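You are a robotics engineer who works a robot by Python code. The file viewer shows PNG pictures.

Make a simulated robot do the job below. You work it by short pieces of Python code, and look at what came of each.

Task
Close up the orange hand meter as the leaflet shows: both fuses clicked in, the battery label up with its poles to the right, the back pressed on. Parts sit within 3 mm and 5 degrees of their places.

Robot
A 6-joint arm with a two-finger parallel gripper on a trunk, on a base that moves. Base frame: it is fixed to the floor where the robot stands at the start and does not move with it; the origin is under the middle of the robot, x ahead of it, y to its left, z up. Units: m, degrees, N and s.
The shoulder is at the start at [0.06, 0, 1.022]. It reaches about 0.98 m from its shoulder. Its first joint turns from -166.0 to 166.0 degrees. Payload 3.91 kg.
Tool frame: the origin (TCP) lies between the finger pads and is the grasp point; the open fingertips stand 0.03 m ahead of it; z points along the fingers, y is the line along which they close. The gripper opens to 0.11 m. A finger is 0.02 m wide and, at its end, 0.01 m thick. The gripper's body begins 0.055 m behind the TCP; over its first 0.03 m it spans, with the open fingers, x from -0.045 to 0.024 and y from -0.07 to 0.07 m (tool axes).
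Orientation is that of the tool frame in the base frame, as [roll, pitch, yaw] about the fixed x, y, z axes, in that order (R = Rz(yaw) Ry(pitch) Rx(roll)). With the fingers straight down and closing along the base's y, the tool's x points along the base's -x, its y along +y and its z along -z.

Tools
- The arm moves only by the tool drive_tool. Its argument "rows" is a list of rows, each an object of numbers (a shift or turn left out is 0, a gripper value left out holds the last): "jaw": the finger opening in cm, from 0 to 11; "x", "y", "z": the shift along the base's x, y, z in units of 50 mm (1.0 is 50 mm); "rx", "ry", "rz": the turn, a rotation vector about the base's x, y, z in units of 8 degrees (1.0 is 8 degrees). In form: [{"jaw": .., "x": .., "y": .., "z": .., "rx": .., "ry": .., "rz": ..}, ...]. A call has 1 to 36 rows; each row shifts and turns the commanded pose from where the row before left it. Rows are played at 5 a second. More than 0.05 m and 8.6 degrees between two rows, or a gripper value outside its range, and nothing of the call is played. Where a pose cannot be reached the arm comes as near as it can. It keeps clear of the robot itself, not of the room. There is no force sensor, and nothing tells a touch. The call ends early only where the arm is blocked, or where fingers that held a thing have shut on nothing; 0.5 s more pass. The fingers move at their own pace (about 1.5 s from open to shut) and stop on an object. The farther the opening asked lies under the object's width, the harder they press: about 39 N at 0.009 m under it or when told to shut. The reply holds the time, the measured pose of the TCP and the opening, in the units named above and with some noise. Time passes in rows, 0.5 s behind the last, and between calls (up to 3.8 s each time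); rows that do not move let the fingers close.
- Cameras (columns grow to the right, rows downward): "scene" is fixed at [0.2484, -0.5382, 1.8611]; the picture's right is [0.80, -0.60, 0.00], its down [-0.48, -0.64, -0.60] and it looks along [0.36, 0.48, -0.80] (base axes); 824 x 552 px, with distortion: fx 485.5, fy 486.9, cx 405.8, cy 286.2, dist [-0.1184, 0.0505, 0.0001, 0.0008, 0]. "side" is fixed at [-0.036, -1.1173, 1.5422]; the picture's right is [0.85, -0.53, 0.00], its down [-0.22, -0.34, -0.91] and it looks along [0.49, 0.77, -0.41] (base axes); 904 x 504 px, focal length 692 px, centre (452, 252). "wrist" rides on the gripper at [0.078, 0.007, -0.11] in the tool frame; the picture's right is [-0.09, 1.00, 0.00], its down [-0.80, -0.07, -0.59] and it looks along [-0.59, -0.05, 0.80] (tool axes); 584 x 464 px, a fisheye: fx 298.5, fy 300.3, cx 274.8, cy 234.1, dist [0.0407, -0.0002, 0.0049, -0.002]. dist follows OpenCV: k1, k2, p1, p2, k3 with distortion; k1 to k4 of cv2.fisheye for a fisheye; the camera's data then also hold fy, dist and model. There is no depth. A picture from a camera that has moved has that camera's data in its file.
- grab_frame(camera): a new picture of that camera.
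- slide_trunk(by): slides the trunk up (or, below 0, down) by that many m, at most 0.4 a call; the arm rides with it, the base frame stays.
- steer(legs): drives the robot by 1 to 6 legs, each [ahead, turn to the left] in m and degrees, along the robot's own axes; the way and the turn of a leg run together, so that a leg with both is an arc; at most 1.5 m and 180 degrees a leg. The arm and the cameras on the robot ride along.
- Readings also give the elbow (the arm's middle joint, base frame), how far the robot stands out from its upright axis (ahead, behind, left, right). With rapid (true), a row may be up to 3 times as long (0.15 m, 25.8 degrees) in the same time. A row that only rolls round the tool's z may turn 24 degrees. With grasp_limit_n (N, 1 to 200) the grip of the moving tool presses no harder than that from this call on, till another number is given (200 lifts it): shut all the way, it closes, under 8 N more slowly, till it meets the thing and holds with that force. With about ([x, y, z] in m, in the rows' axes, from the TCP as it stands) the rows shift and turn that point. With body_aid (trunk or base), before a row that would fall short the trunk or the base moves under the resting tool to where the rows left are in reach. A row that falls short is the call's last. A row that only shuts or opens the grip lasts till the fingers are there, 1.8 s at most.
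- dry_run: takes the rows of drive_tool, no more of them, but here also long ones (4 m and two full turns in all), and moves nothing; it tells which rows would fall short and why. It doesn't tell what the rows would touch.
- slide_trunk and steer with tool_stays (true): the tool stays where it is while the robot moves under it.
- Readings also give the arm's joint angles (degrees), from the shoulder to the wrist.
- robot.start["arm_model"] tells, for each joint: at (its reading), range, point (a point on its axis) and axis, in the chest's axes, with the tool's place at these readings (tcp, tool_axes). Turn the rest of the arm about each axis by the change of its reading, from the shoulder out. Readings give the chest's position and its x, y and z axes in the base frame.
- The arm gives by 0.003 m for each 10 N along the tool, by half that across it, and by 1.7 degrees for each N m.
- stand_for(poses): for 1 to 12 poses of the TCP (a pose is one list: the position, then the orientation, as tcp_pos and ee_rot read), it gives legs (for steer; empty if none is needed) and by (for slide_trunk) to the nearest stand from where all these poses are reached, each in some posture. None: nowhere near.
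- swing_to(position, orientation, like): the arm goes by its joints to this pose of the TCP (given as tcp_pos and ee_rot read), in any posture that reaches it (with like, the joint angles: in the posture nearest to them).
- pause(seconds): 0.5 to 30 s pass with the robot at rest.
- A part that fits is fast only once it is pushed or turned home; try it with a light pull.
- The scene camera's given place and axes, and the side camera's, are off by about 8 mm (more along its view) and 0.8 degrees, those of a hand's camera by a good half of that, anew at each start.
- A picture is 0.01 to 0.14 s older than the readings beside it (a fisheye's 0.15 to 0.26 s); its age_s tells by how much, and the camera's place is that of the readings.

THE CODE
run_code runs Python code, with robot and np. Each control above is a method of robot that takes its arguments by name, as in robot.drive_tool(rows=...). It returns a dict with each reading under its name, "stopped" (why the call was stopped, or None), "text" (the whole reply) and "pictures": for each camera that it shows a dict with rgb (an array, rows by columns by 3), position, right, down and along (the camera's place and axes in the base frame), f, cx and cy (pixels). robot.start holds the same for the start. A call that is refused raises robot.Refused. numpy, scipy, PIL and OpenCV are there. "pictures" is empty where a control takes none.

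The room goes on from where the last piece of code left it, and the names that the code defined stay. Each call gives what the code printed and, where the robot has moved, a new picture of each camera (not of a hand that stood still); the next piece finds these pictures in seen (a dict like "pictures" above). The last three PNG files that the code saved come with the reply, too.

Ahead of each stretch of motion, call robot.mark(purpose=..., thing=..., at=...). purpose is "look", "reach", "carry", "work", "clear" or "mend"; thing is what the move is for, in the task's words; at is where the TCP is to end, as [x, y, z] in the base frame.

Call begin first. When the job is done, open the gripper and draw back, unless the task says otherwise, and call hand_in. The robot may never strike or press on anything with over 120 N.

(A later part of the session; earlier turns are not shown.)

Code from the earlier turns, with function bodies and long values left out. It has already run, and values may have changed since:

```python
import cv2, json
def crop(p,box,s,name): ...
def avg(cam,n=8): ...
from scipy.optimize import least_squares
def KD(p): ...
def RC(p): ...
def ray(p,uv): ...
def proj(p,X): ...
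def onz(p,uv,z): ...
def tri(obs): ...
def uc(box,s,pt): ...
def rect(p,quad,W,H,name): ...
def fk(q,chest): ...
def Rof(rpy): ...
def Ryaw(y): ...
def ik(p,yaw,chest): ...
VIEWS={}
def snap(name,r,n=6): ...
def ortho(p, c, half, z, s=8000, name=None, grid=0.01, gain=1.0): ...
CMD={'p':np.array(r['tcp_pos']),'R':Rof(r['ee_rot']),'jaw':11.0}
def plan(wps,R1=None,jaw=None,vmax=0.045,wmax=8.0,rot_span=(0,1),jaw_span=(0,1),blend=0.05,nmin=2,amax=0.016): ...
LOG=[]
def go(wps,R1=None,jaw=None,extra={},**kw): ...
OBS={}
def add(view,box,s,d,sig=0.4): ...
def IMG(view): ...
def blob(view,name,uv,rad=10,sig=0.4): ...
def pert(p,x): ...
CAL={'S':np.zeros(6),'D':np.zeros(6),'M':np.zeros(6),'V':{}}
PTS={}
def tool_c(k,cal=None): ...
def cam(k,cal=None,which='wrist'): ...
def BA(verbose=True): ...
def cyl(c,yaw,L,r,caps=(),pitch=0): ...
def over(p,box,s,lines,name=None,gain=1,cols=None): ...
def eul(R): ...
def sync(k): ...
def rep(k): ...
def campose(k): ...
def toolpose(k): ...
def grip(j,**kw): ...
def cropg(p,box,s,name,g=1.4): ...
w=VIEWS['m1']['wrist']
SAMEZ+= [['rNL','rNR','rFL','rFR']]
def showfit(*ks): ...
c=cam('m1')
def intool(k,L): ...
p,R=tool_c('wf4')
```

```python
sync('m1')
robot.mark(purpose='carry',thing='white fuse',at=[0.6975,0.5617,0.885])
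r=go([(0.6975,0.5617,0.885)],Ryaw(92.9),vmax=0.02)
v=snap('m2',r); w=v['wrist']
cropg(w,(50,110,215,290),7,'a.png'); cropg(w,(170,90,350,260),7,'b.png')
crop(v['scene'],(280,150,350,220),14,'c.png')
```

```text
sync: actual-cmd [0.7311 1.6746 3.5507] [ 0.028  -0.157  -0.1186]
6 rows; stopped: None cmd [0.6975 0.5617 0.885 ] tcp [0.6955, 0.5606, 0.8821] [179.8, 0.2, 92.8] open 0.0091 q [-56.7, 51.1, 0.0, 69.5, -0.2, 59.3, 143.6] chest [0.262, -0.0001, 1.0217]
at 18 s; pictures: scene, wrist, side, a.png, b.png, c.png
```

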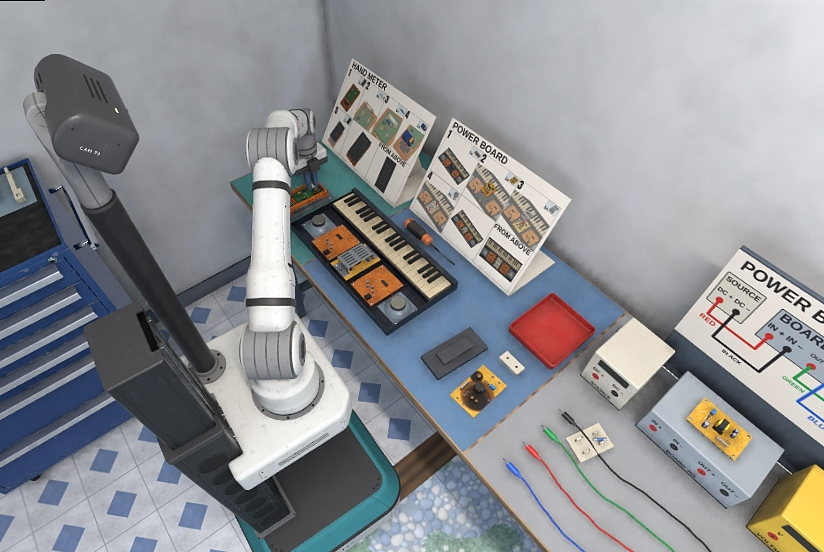

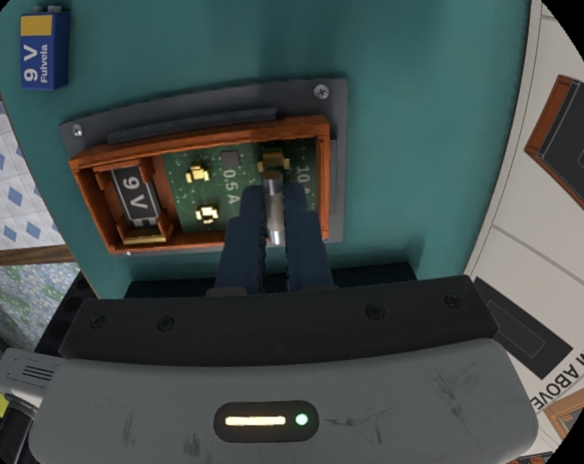

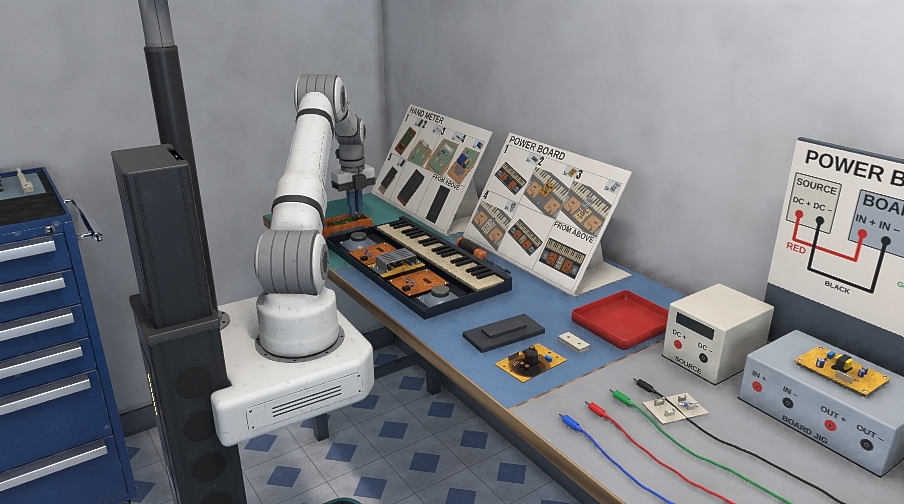

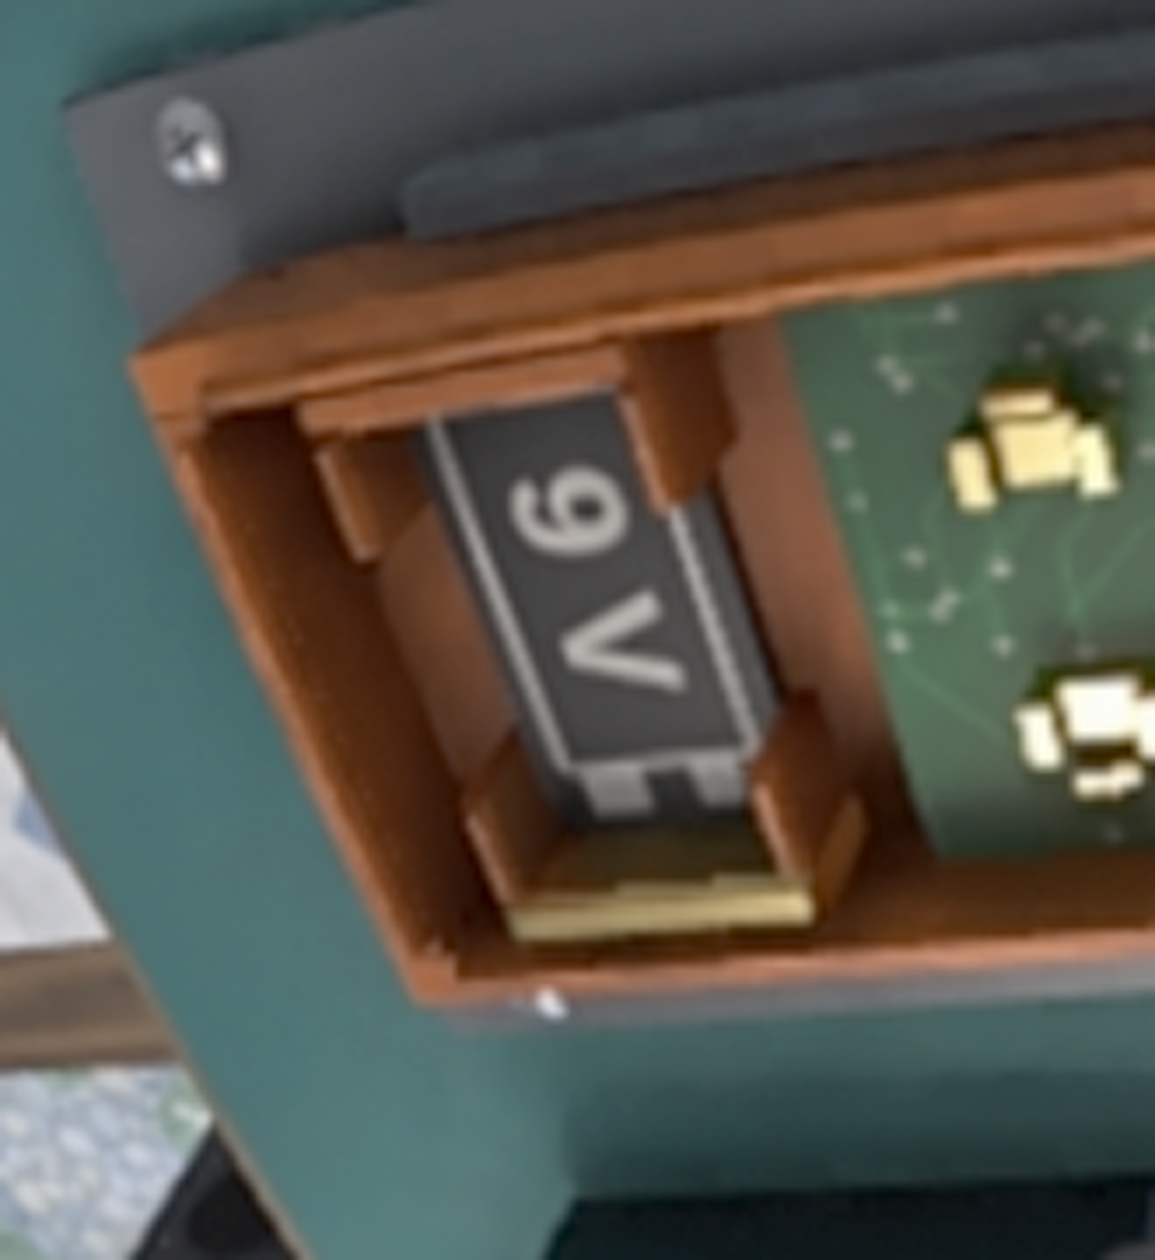

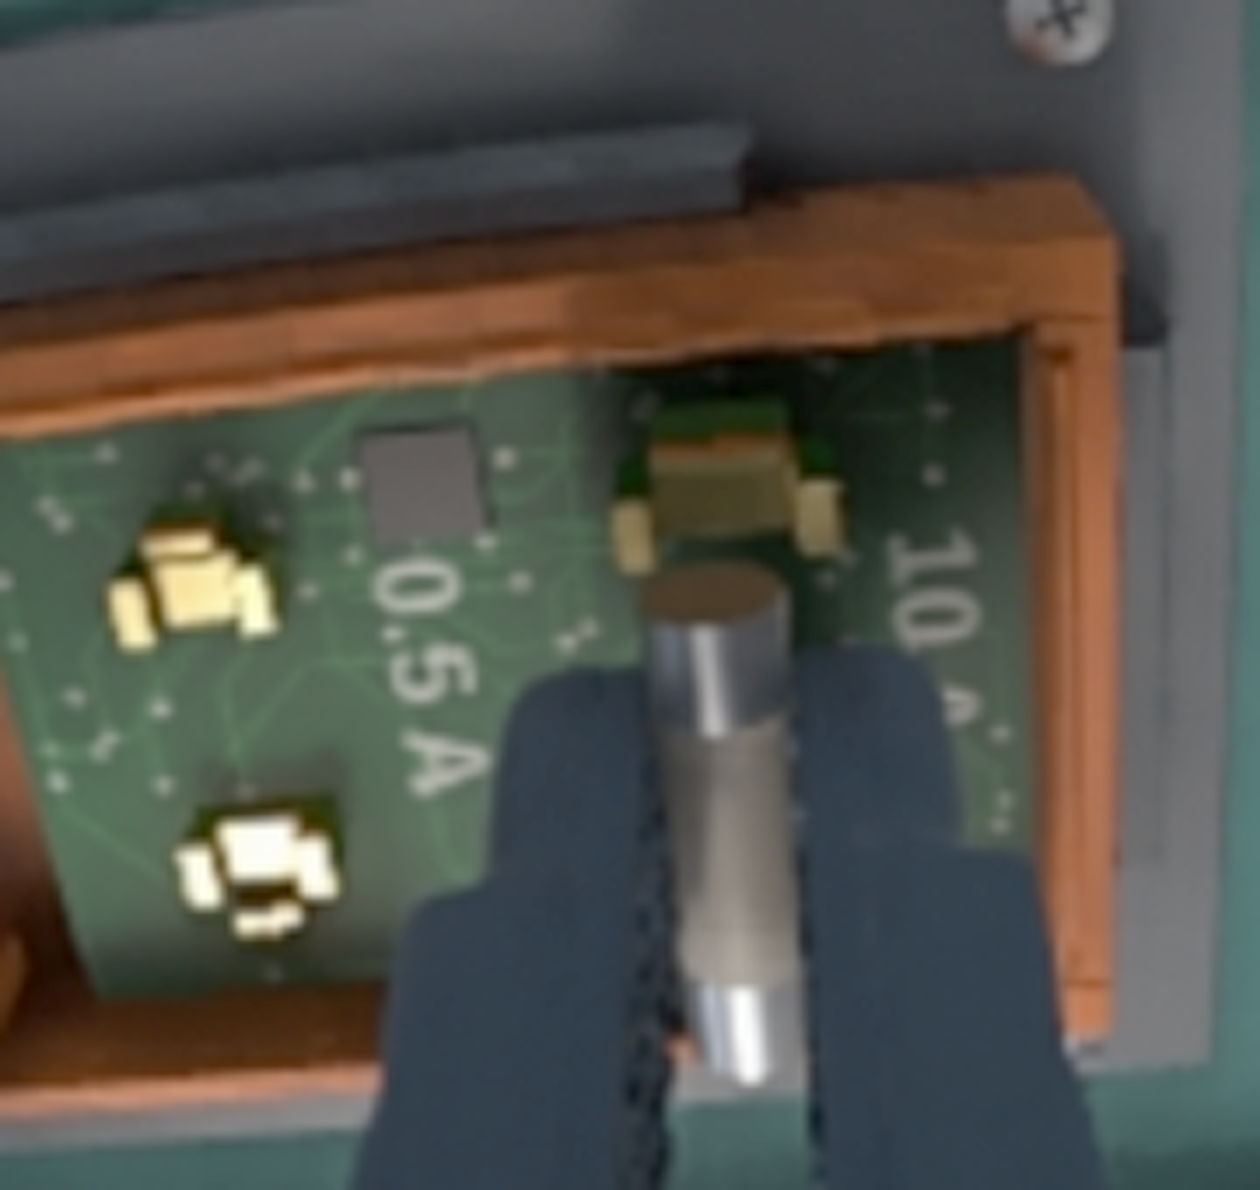

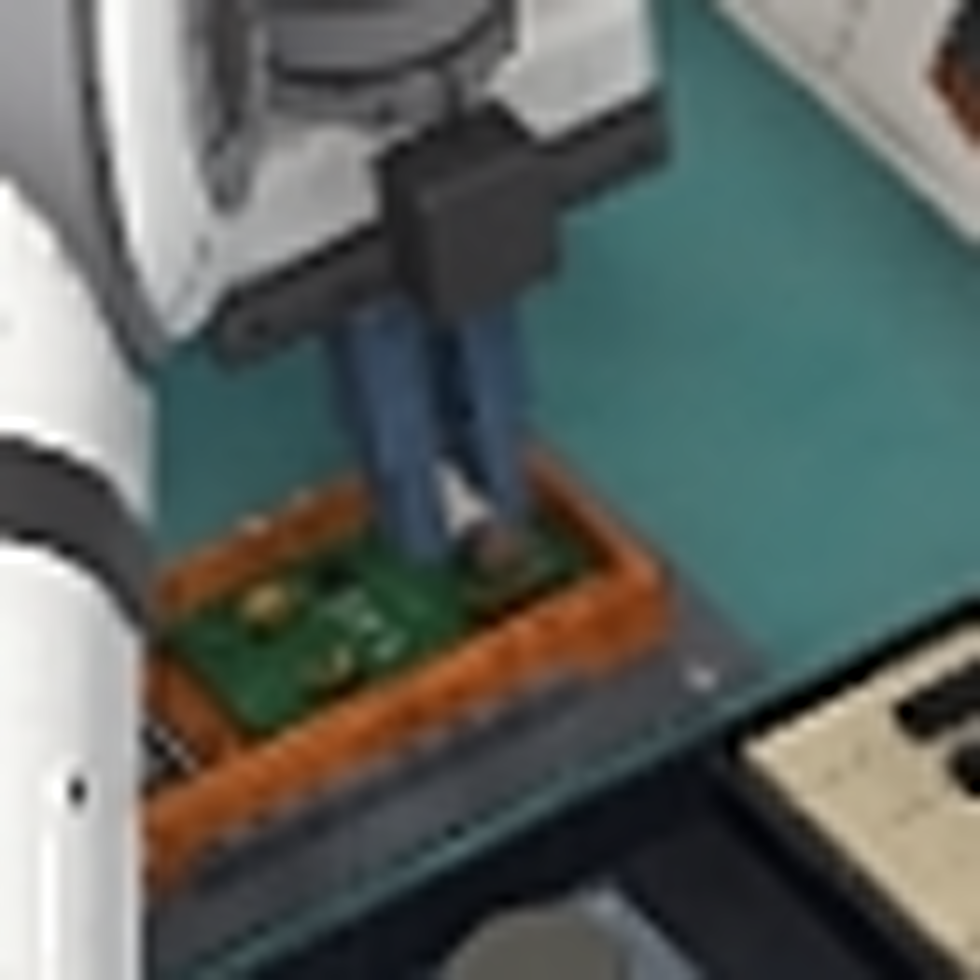

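```python
w2,rr=avg('wrist',6)
print(rr['taken'] if 'taken' in rr else '',w2['position'],w2['age_s'],VIEWS['m2']['wrist']['position'],VIEWS['m2']['wrist']['age_s'])
def shift(a,b,box):
    x0,y0,x1,y1=box
    A=cv2.cvtColor(a['rgb'],cv2.COLOR_RGB2GRAY).astype(np.float32)[y0:y1,x0:x1]; B=cv2.cvtColor(b['rgb'],cv2.COLOR_RGB2GRAY).astype(np.float32)[y0:y1,x0:x1]
    M=np.eye(2,3,dtype=np.float32); cc,M=cv2.findTransformECC(A,B,M,cv2.MOTION_TRANSLATION); return round(cc,3),M[:,2]
print(shift(VIEWS['m2']['wrist'],w2,(100,140,220,240)))
for l in LOG: print(l[0],eul(l[1]),l[2],l[3])
```

```text
[0.6984 0.6397 0.9916] 0.235 [0.6984 0.6397 0.9916] 0.235
(1.0, array([ 0.0008, -0.    ], dtype=float32))
[ 0.755 -0.497  0.975] [180.   0.  77.] [0.7561, -0.4975, 0.9744] [180.0, -0.1, 76.8]
[ 0.7768 -0.4847  0.888 ] [180.    0.   76.3] [0.7771, -0.4843, 0.8881] [-179.8, 0.3, 76.7]
[ 0.7776 -0.4839  0.8628] [180.    0.   76.4] [0.7776, -0.4824, 0.8616] [-180.0, -0.1, 76.2]
[0.696 0.559 0.945] [-180.    0.   93.] [0.6971, 0.5605, 0.9483] [179.8, 0.0, 92.9]
[0.6975 0.5617 0.885 ] [180.    0.   92.9] [0.6955, 0.5606, 0.8821] [179.8, 0.2, 92.8]
at 18 s; pictures: none, as the robot has not moved
```

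```python
add('m2',(50,110),7,dict(sNL=(190,143),rNL=(131,359),rNR=(415,1005),pNL=(62,106),v1=(841,440),v2=(915,557),v3=(898,642),v4=(1004,645),v5=(947,313),v14=(1001,568)),0.35)
add('m1',(100,85),9,dict(v14=(1004,597)),0.35)
add('m2',(170,90),7,dict(sFL=(1060,14),rFL=(1119,236),rFR=(1110,1034),v11=(520,582),v12=(934,475),v15=(505,458),v16=(1001,733),v17=(1000,826),v18=(937,409),
  kwLn=(633,537),kwLf=(818,518),kbLn=(133,615),kbLf=(253,602),kbRn=(200,877),kbRf=(318,865),kbRe=(268,921),kbLe=(178,543)),0.35)
add('m1',(200,60),8,dict(v15=(397,507),v16=(820,750),v17=(822,837),v18=(761,462)),0.35)
# battery bay: wall ends (top) and contact plate top corners
add('m1',(100,85),9,dict(bLn=(369,581),bLf=(686,531),bRn=(452,850),bRf=(757,790),bPn=(484,1000),bPf=(804,958),bEn=(310,425),bEf=(655,360),bo1=(535,822),bo2=(744,795)),0.6)
add('m2',(50,110),7,dict(bLn=(367,560),bLf=(672,512),bRn=(473,815),bRf=(758,785),bPn=(519,942),bPf=(815,919),bEn=(297,402),bEf=(617,346),bo1=(566,768),bo2=(752,752)),0.6)
SAMEZ[-1]=['rNL','rNR','rFL','rFR']; SAMEZ+=[['v1','v2','v3','v4','v5','v14','v11','v12','v15','v16','v17','v18'],['kwLn','kwLf'],['kbLn','kbLf','kbRn','kbRf'],['sNL','sFL'],['bLn','bLf','bRn','bRf'],['bPn','bPf'],['bEn','bEf'],['bo1','bo2']]
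BA(('r','k','v1','b'))
showfit('m1','m2')
```

```text
cost 60.904690013305924 dof 253
S [ 2.6626  5.2468 -0.2767] [-0.1005 -0.7315  1.0887] sd [3.2 2.2 2.4] [0.1  0.16 0.08]
D [ 1.0668 15.7809  4.6973] [-0.3122  0.2351 -0.1737] sd [3.5 1.7 4. ] [0.09 0.19 0.11]
M [ 0.7355 -0.7036  4.185 ] [-0.2548 -0.0708  0.0048] sd [0.4 0.2 0.5] [0.08 0.12 0.07]
T [-0.5317  0.6473]
m1 [-0.88  0.06  0.23] [-0.    0.03 -0.08]
m2 [0.39 0.1  0.02] [0.02 0.04 0.07]
stand [ 0.81 -0.01 -0.23] [-0.03 -0.11  0.05]
start [ 0.01 -0.04 -0.09] [ 0.01  0.02 -0.05]
wf1 [ 0.33  0.5  -0.42] [0.06 0.04 0.37]
wf2 [ 0.32 -0.07  1.91] [-0.04 -0.13 -0.03]
wf3 [-0.77 -0.23 -0.31] [ 0.01  0.03 -0.02]
wf4 [-0.39 -0.34 -0.17] [ 0.01  0.01 -0.06]
rNL [0.5742 0.5898 0.8414] [0.7 0.5 0.9] {'m1': [0.2, -0.0], 'S': [0.3, -0.4], 'stand': [-0.4, 0.3], 'D': [-0.5, 0.3], 'm2': [-0.2, 0.0]}
rNR [0.5772 0.5187 0.8414] [0.7 0.7 0.9] {'m1': [-0.1, -0.1], 'm2': [0.1, 0.1]}
v1 [0.6353 0.5714 0.8329] [0.7 0.7 1.4] {'m1': [0.1, -0.0], 'm2': [-0.1, 0.0]}
rFL [0.7253 0.5979 0.8414] [0.5 0.5 0.9] {'m1': [-0.1, 0.2], 'S': [-0.1, -0.3], 'stand': [-0.5, -0.4], 'D': [0.7, 0.2], 'm2': [0.1, -0.1]}
rFR [0.7285 0.5263 0.8414] [0.5 0.6 0.9] {'m1': [-0.0, 0.1], 'S': [-0.6, 0.1], 'stand': [0.1, -0.0], 'D': [-0.1, -0.2], 'm2': [0.1, -0.1]}
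v11 [0.6791 0.568  0.8329] [0.5 0.7 1.4] {'m1': [0.1, -0.0], 'm2': [-0.1, 0.0]}
v12 [0.7128 0.5759 0.8329] [0.5 0.6 1.4] {'m1': [0.0, -0.1], 'm2': [-0.0, 0.1]}
kwLn [0.689  0.5746 0.8399] [0.5 0.9 2.2] {'m1': [0.1, 0.1], 'm2': [-0.1, -0.1]}
kwLf [0.7033 0.5755 0.8399] [0.5 0.9 2.2] {'m1': [-0.2, -0.0], 'm2': [0.1, 0.0]}
kbLn [0.648  0.5697 0.8382] [0.6 0.7 1.5] {'m1': [0.1, -0.0], 'm2': [-0.1, 0.0]}
kbLf [0.6583 0.57   0.8382] [0.6 0.7 1.5] {'m1': [-0.5, -0.2], 'm2': [0.3, 0.1]}
kbRn [0.6492 0.5445 0.8382] [0.6 0.9 1.5] {'m1': [0.0, 0.2], 'm2': [-0.0, -0.2]}
kbRf [0.6599 0.545  0.8382] [0.6 0.9 1.5] {'m1': [-0.3, -0.2], 'm2': [0.2, 0.1]}
kbRe [0.655  0.5406 0.8399] [0.7 1.2 2.1] {'m1': [-0.1, -0.0], 'm2': [0.1, 0.0]}
kbLe [0.6536 0.5766 0.8403] [0.8 1.  2.4] {'m1': [-0.1, -0.1], 'm2': [0.1, 0.0]}
v14 [0.647  0.5583 0.8329] [0.6 0.7 1.4] {'m2': [-0.1, 0.0], 'm1': [0.1, -0.0]}
v15 [0.6789 0.5788 0.8329] [0.5 0.6 1.4] {'m2': [-0.0, 0.1], 'm1': [0.1, -0.1]}
v16 [0.7186 0.5523 0.8329] [0.5 0.7 1.4] {'m2': [-0.1, -0.1], 'm1': [0.2, 0.1]}
v17 [0.7188 0.543  0.8329] [0.5 0.8 1.4] {'m2': [-0.1, -0.0], 'm1': [0.1, 0.1]}
v18 [0.713  0.5816 0.8329] [0.5 0.6 1.4] {'m2': [0.0, -0.1], 'm1': [-0.0, 0.1]}
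bLn [0.593  0.5692 0.8432] [1.2 0.9 1.8] {'m1': [0.2, -0.1], 'm2': [-0.2, 0.1]}
bLf [0.6232 0.5707 0.8432] [1.  0.9 1.8] {'m1': [0.5, -0.5], 'm2': [-0.4, 0.4]}
bRn [0.5943 0.5426 0.8433] [1.2 1.1 1.8] {'m1': [0.1, 0.1], 'm2': [-0.1, -0.1]}
bRf [0.6243 0.5449 0.8433] [0.9 1.2 1.8] {'m1': [-0.0, 1.3], 'm2': [0.0, -1.0]}
bPn [0.5927 0.5265 0.8418] [1.4 1.5 2.2] {'m1': [0.1, -0.2], 'm2': [-0.1, 0.1]}
bPf [0.625  0.5283 0.8418] [1.1 1.5 2.2] {'m1': [-0.2, 0.1], 'm2': [0.2, -0.1]}
bEn [0.5898 0.5834 0.8411] [1.6 0.9 2.4] {'m1': [0.1, -0.3], 'm2': [-0.1, 0.3]}
bEf [0.6217 0.5849 0.8411] [1.2 0.9 2.4] {'m1': [-0.5, 0.0], 'm2': [0.4, -0.0]}
bo1 [0.5983 0.5397 0.8319] [1.5 1.5 2.5] {'m1': [0.5, -0.1], 'm2': [-0.4, 0.1]}
bo2 [0.6189 0.5405 0.8319] [1.2 1.4 2.5] {'m1': [-0.3, 0.2], 'm2': [0.3, -0.2]}
m1 fit [0.6962 0.5606 0.9485] [179.8332   0.0012  92.8194] read [0.6971 0.5605 0.9483] [179.8   0.   92.9] cam [0.6964 0.5607 0.9482] [179.8987  -0.004   92.8811]
m2 fit [0.6959 0.5607 0.8821] [179.8341   0.1787  92.8671] read [0.6955 0.5606 0.8821] [179.8   0.2  92.8] cam [0.6953 0.5618 0.8812] [179.8395  -0.02    92.9166]
at 18 s; pictures: none, as the robot has not moved
```

```python
def go(wps,R1=None,jaw=None,extra={},settle=1,**kw):
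    rows,p,R=plan(wps,R1,jaw,**kw)
    if len(rows)+settle<=36: rows+=[dict(x=0.)]*settle
    r=robot.drive_tool(rows=rows,**extra)
    CMD['p']=p; CMD['R']=R
    if jaw is not None: CMD['jaw']=jaw
    LOG.append((p.copy(),R.copy(),r['tcp_pos'],r['ee_rot'],r['joint angles']))
    print(len(rows),'rows; stopped:',r['stopped'],'cmd',p,'tcp',r['tcp_pos'],r['ee_rot'],'open',r['opening'],'q',r['joint angles'],'chest',r['chest position'])
    return r
def gray(im): return cv2.cvtColor(im,cv2.COLOR_RGB2GRAY).astype(np.float32)
def track(ref,new,names,half=0.004,srch=0.004,thr=0.85,sig=0.25):
    cr,cn=cam(ref),cam(new); s=8000; out=[]
    for n in names:
        if n not in PTS or ref not in OBS[n]: continue
        X=onz(cr,[OBS[n][ref][0]],PTS[n][2])[0]
        A=gray(ortho(cr,X,half,X[2],s,grid=0)); B=gray(ortho(cn,X,half+srch,X[2],s,grid=0))
        m=cv2.matchTemplate(B,A,cv2.TM_CCOEFF_NORMED); i,j=np.unravel_index(m.argmax(),m.shape)
        if m.max()<thr or min(i,j)==0 or i==m.shape[0]-1 or j==m.shape[1]-1: continue
        di=(m[i-1,j]-m[i+1,j])/(2*(m[i-1,j]-2*m[i,j]+m[i+1,j])); dj=(m[i,j-1]-m[i,j+1])/(2*(m[i,j-1]-2*m[i,j]+m[i,j+1]))
        d=np.array([-(i+di-(m.shape[0]-1)/2)/s,-(j+dj-(m.shape[1]-1)/2)/s,0])
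        out.append((n,d,proj(cn,X+d)[0]))
    med=np.median([o[1] for o in out],0); out=[o for o in out if np.linalg.norm(o[1]-med)<0.0012]
    for n,d,uv in out: OBS[n][new]=(uv,sig)
    print('tracked',len(out),'shift mm',med*1000)
def locate(k):
    ns=[n for n in OBS if k in OBS[n] and n in PTS]
    X=np.array([PTS[n] for n in ns]); uv=np.array([OBS[n][k][0] for n in ns])
    def f(x):
        CAL['V'][k]=x
        return np.r_[((proj(cam(k),X)-uv)/.3).ravel(),x[:3]/.0006,x[3:]/np.radians(.08)]
    s=least_squares(f,np.zeros(6),x_scale=1e-3,loss='soft_l1'); CAL['V'][k]=s.x
    print('rms px',np.sqrt(np.mean(s.fun[:-6]**2))*.3); showfit(k)
MET=[n for n in OBS if 'm2' in OBS[n] and n[0] in 'vsrp']
FT=np.array([-0.0013,0,0.024])
sync('m2')
robot.mark(purpose='carry',thing='white fuse',at=[0.6968,0.5616,0.8745])
r=go([(0.6968,0.5616,0.8745)],vmax=0.005)
v=snap('m3',r); track('m2','m3',MET); locate('m3')
p,R=tool_c('m3'); print('fuse',p+R@FT)
over(cam('m3'),(225,145,325,265),10,intool('m3',cyl(FT,0,.038,.00515)),'a.png',gain=1.8)
cropg(v['wrist'],(225,145,325,265),10,'b.png',1.8)
crop(v['side'],(320,180,390,240),14,'c.png')
```

```text
sync: actual-cmd [-1.6145 -1.0036 -2.8798] [-0.1702 -0.1747 -0.0326]
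3 rows; stopped: None cmd [0.6968 0.5616 0.8745] tcp [0.6974, 0.5604, 0.8731] [179.8, 0.2, 92.8] open 0.0091 q [-56.7, 52.1, 0.0, 69.0, -0.2, 58.9, 143.6] chest [0.262, -0.0003, 1.0217]
tracked 15 shift mm [-0.0343 -2.3605  0.    ]
rms px 0.34079972313763235
m3 fit [0.6969 0.5622 0.8719] [179.7527   0.1861  92.803 ] read [0.6974 0.5604 0.8731] [179.8   0.2  92.8] cam [0.6967 0.563  0.874 ] [179.75     0.0046  92.8605]
fuse [0.6971 0.5608 0.8479]
at 19 s; pictures: scene, wrist, side, a.png, b.png, c.png
```

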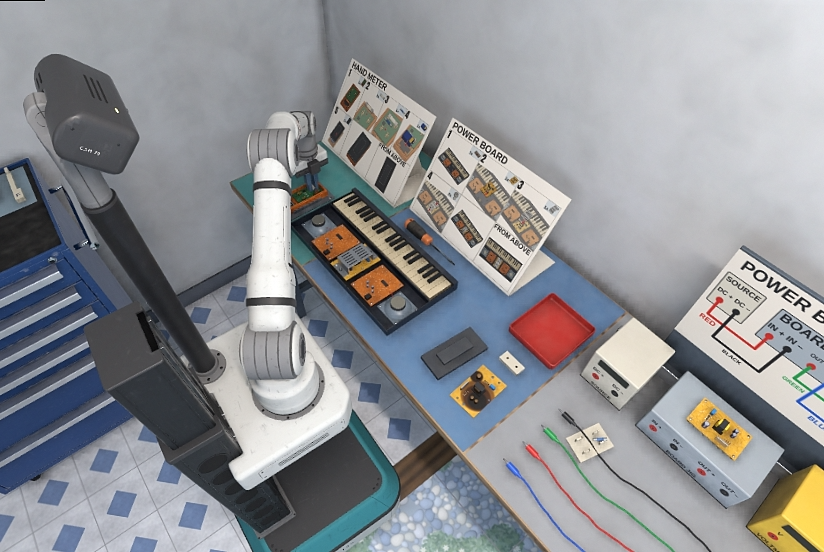

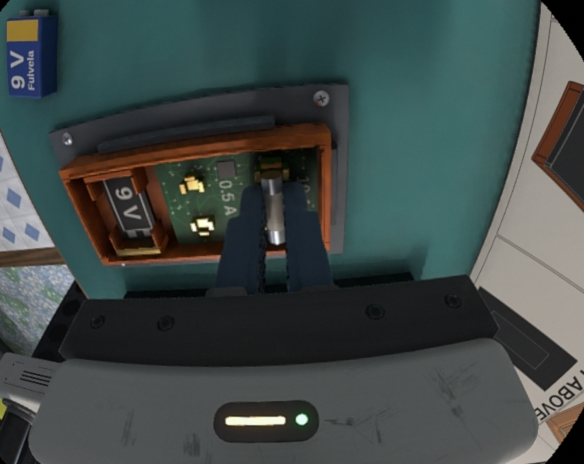

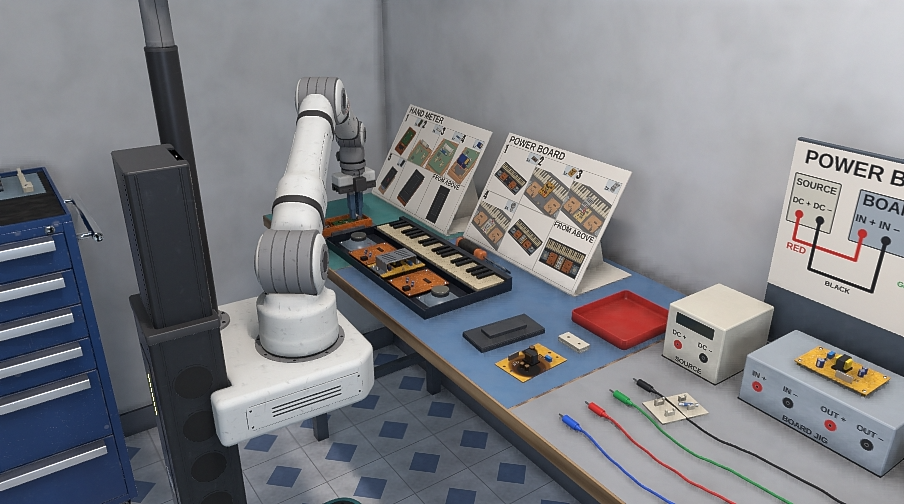

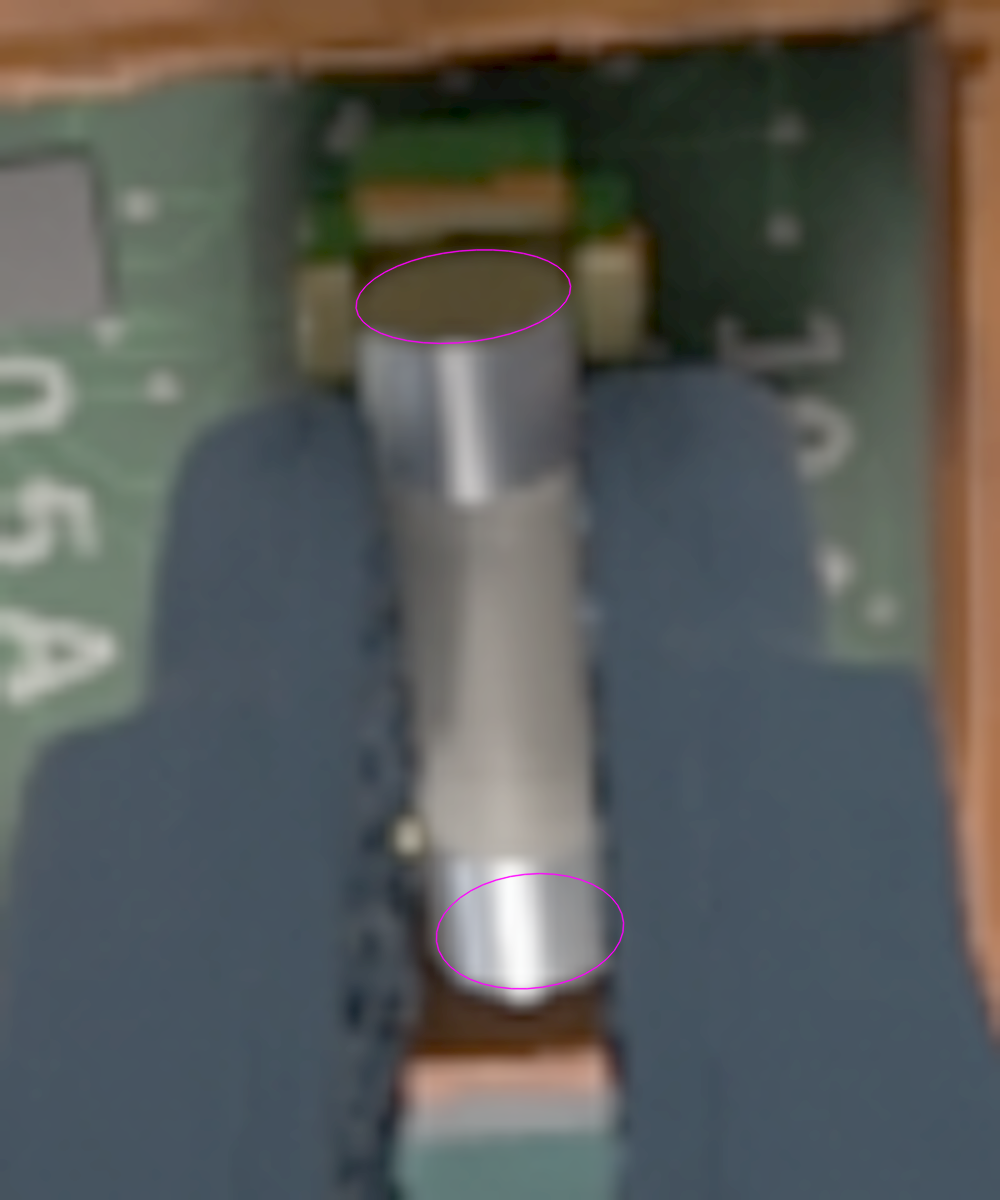

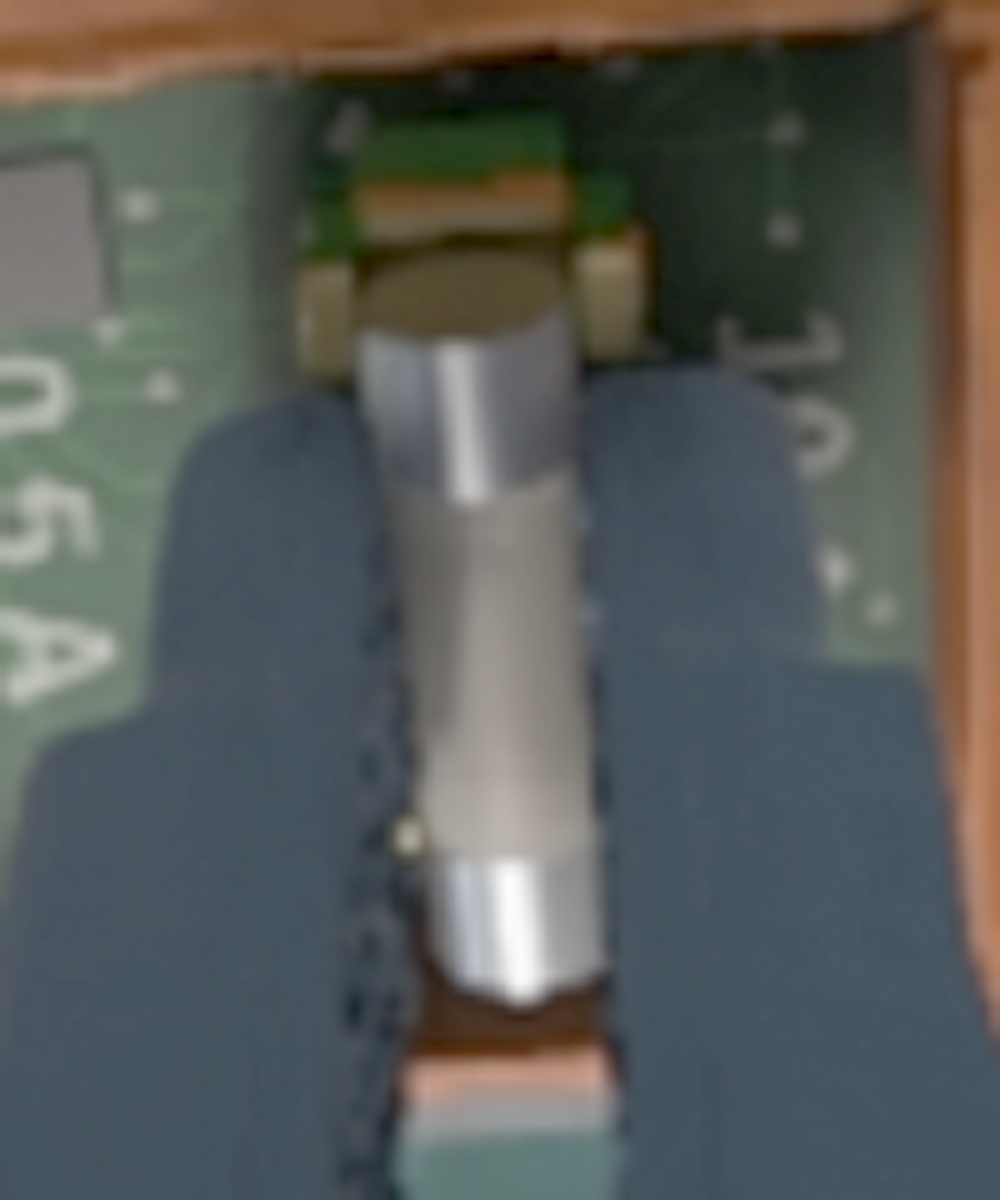

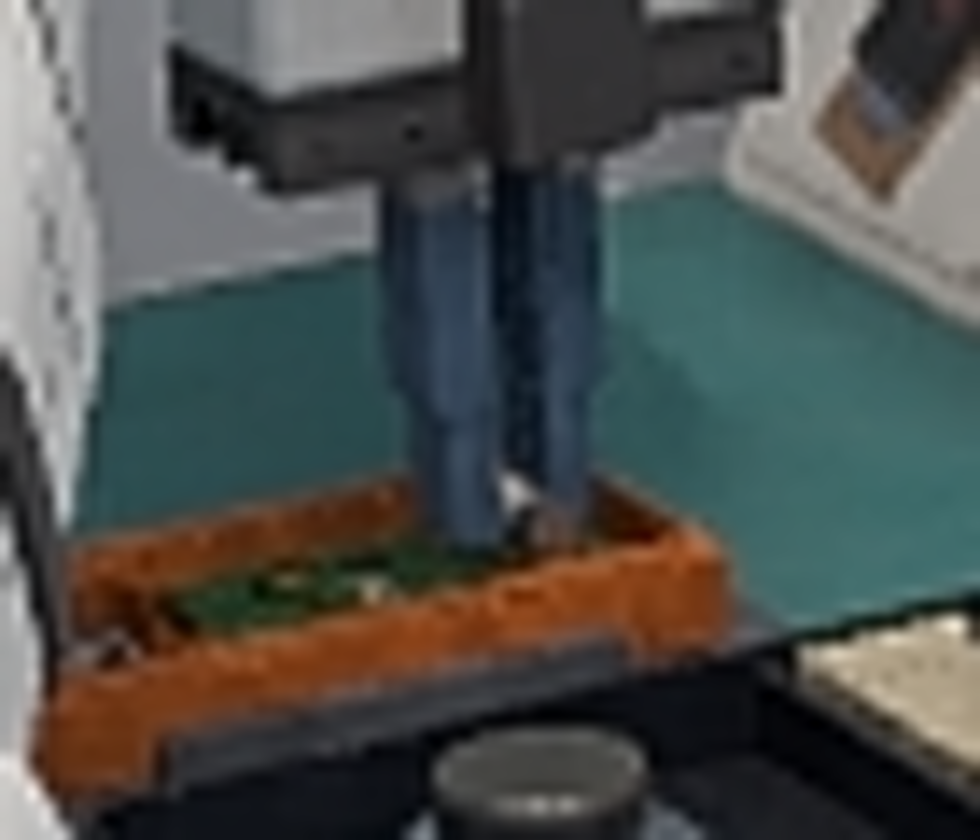

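```python
sync('m3')
robot.mark(purpose='work',thing='white fuse',at=[0.6969,0.5619,0.864])
r=go([(0.6969,0.5619,0.864)],vmax=0.003)
v=snap('m4',r); track('m3','m4',MET); locate('m4')
p,R=tool_c('m4'); print('fuse',p+R@FT)
over(cam('m4'),(225,145,325,265),10,intool('m4',cyl(FT,0,.038,.00515)),'a.png',gain=1.8)
```

```text
sync: actual-cmd [ 0.0843  0.5637 -2.6066] [-0.0033 -0.0817 -0.0638]
5 rows; stopped: None cmd [0.6969 0.5619 0.864 ] tcp [0.6978, 0.5611, 0.8707] [179.9, -0.1, 93.3] open 0.0091 q [-56.5, 52.2, 0.0, 69.2, 0.0, 58.5, 143.0] chest [0.2616, -0.0004, 1.0217]
tracked 12 shift mm [ 0.2087 -1.3461  0.    ]
rms px 0.4077638405694746
m4 fit [0.6968 0.5615 0.8689] [179.8162  -0.1034  93.045 ] read [0.6978 0.5611 0.8707] [179.9  -0.1  93.3] cam [0.6979 0.5613 0.8717] [179.8936  -0.0181  93.251 ]
fuse [0.697  0.5602 0.8449]
at 21 s; pictures: scene, wrist, side, a.png
```

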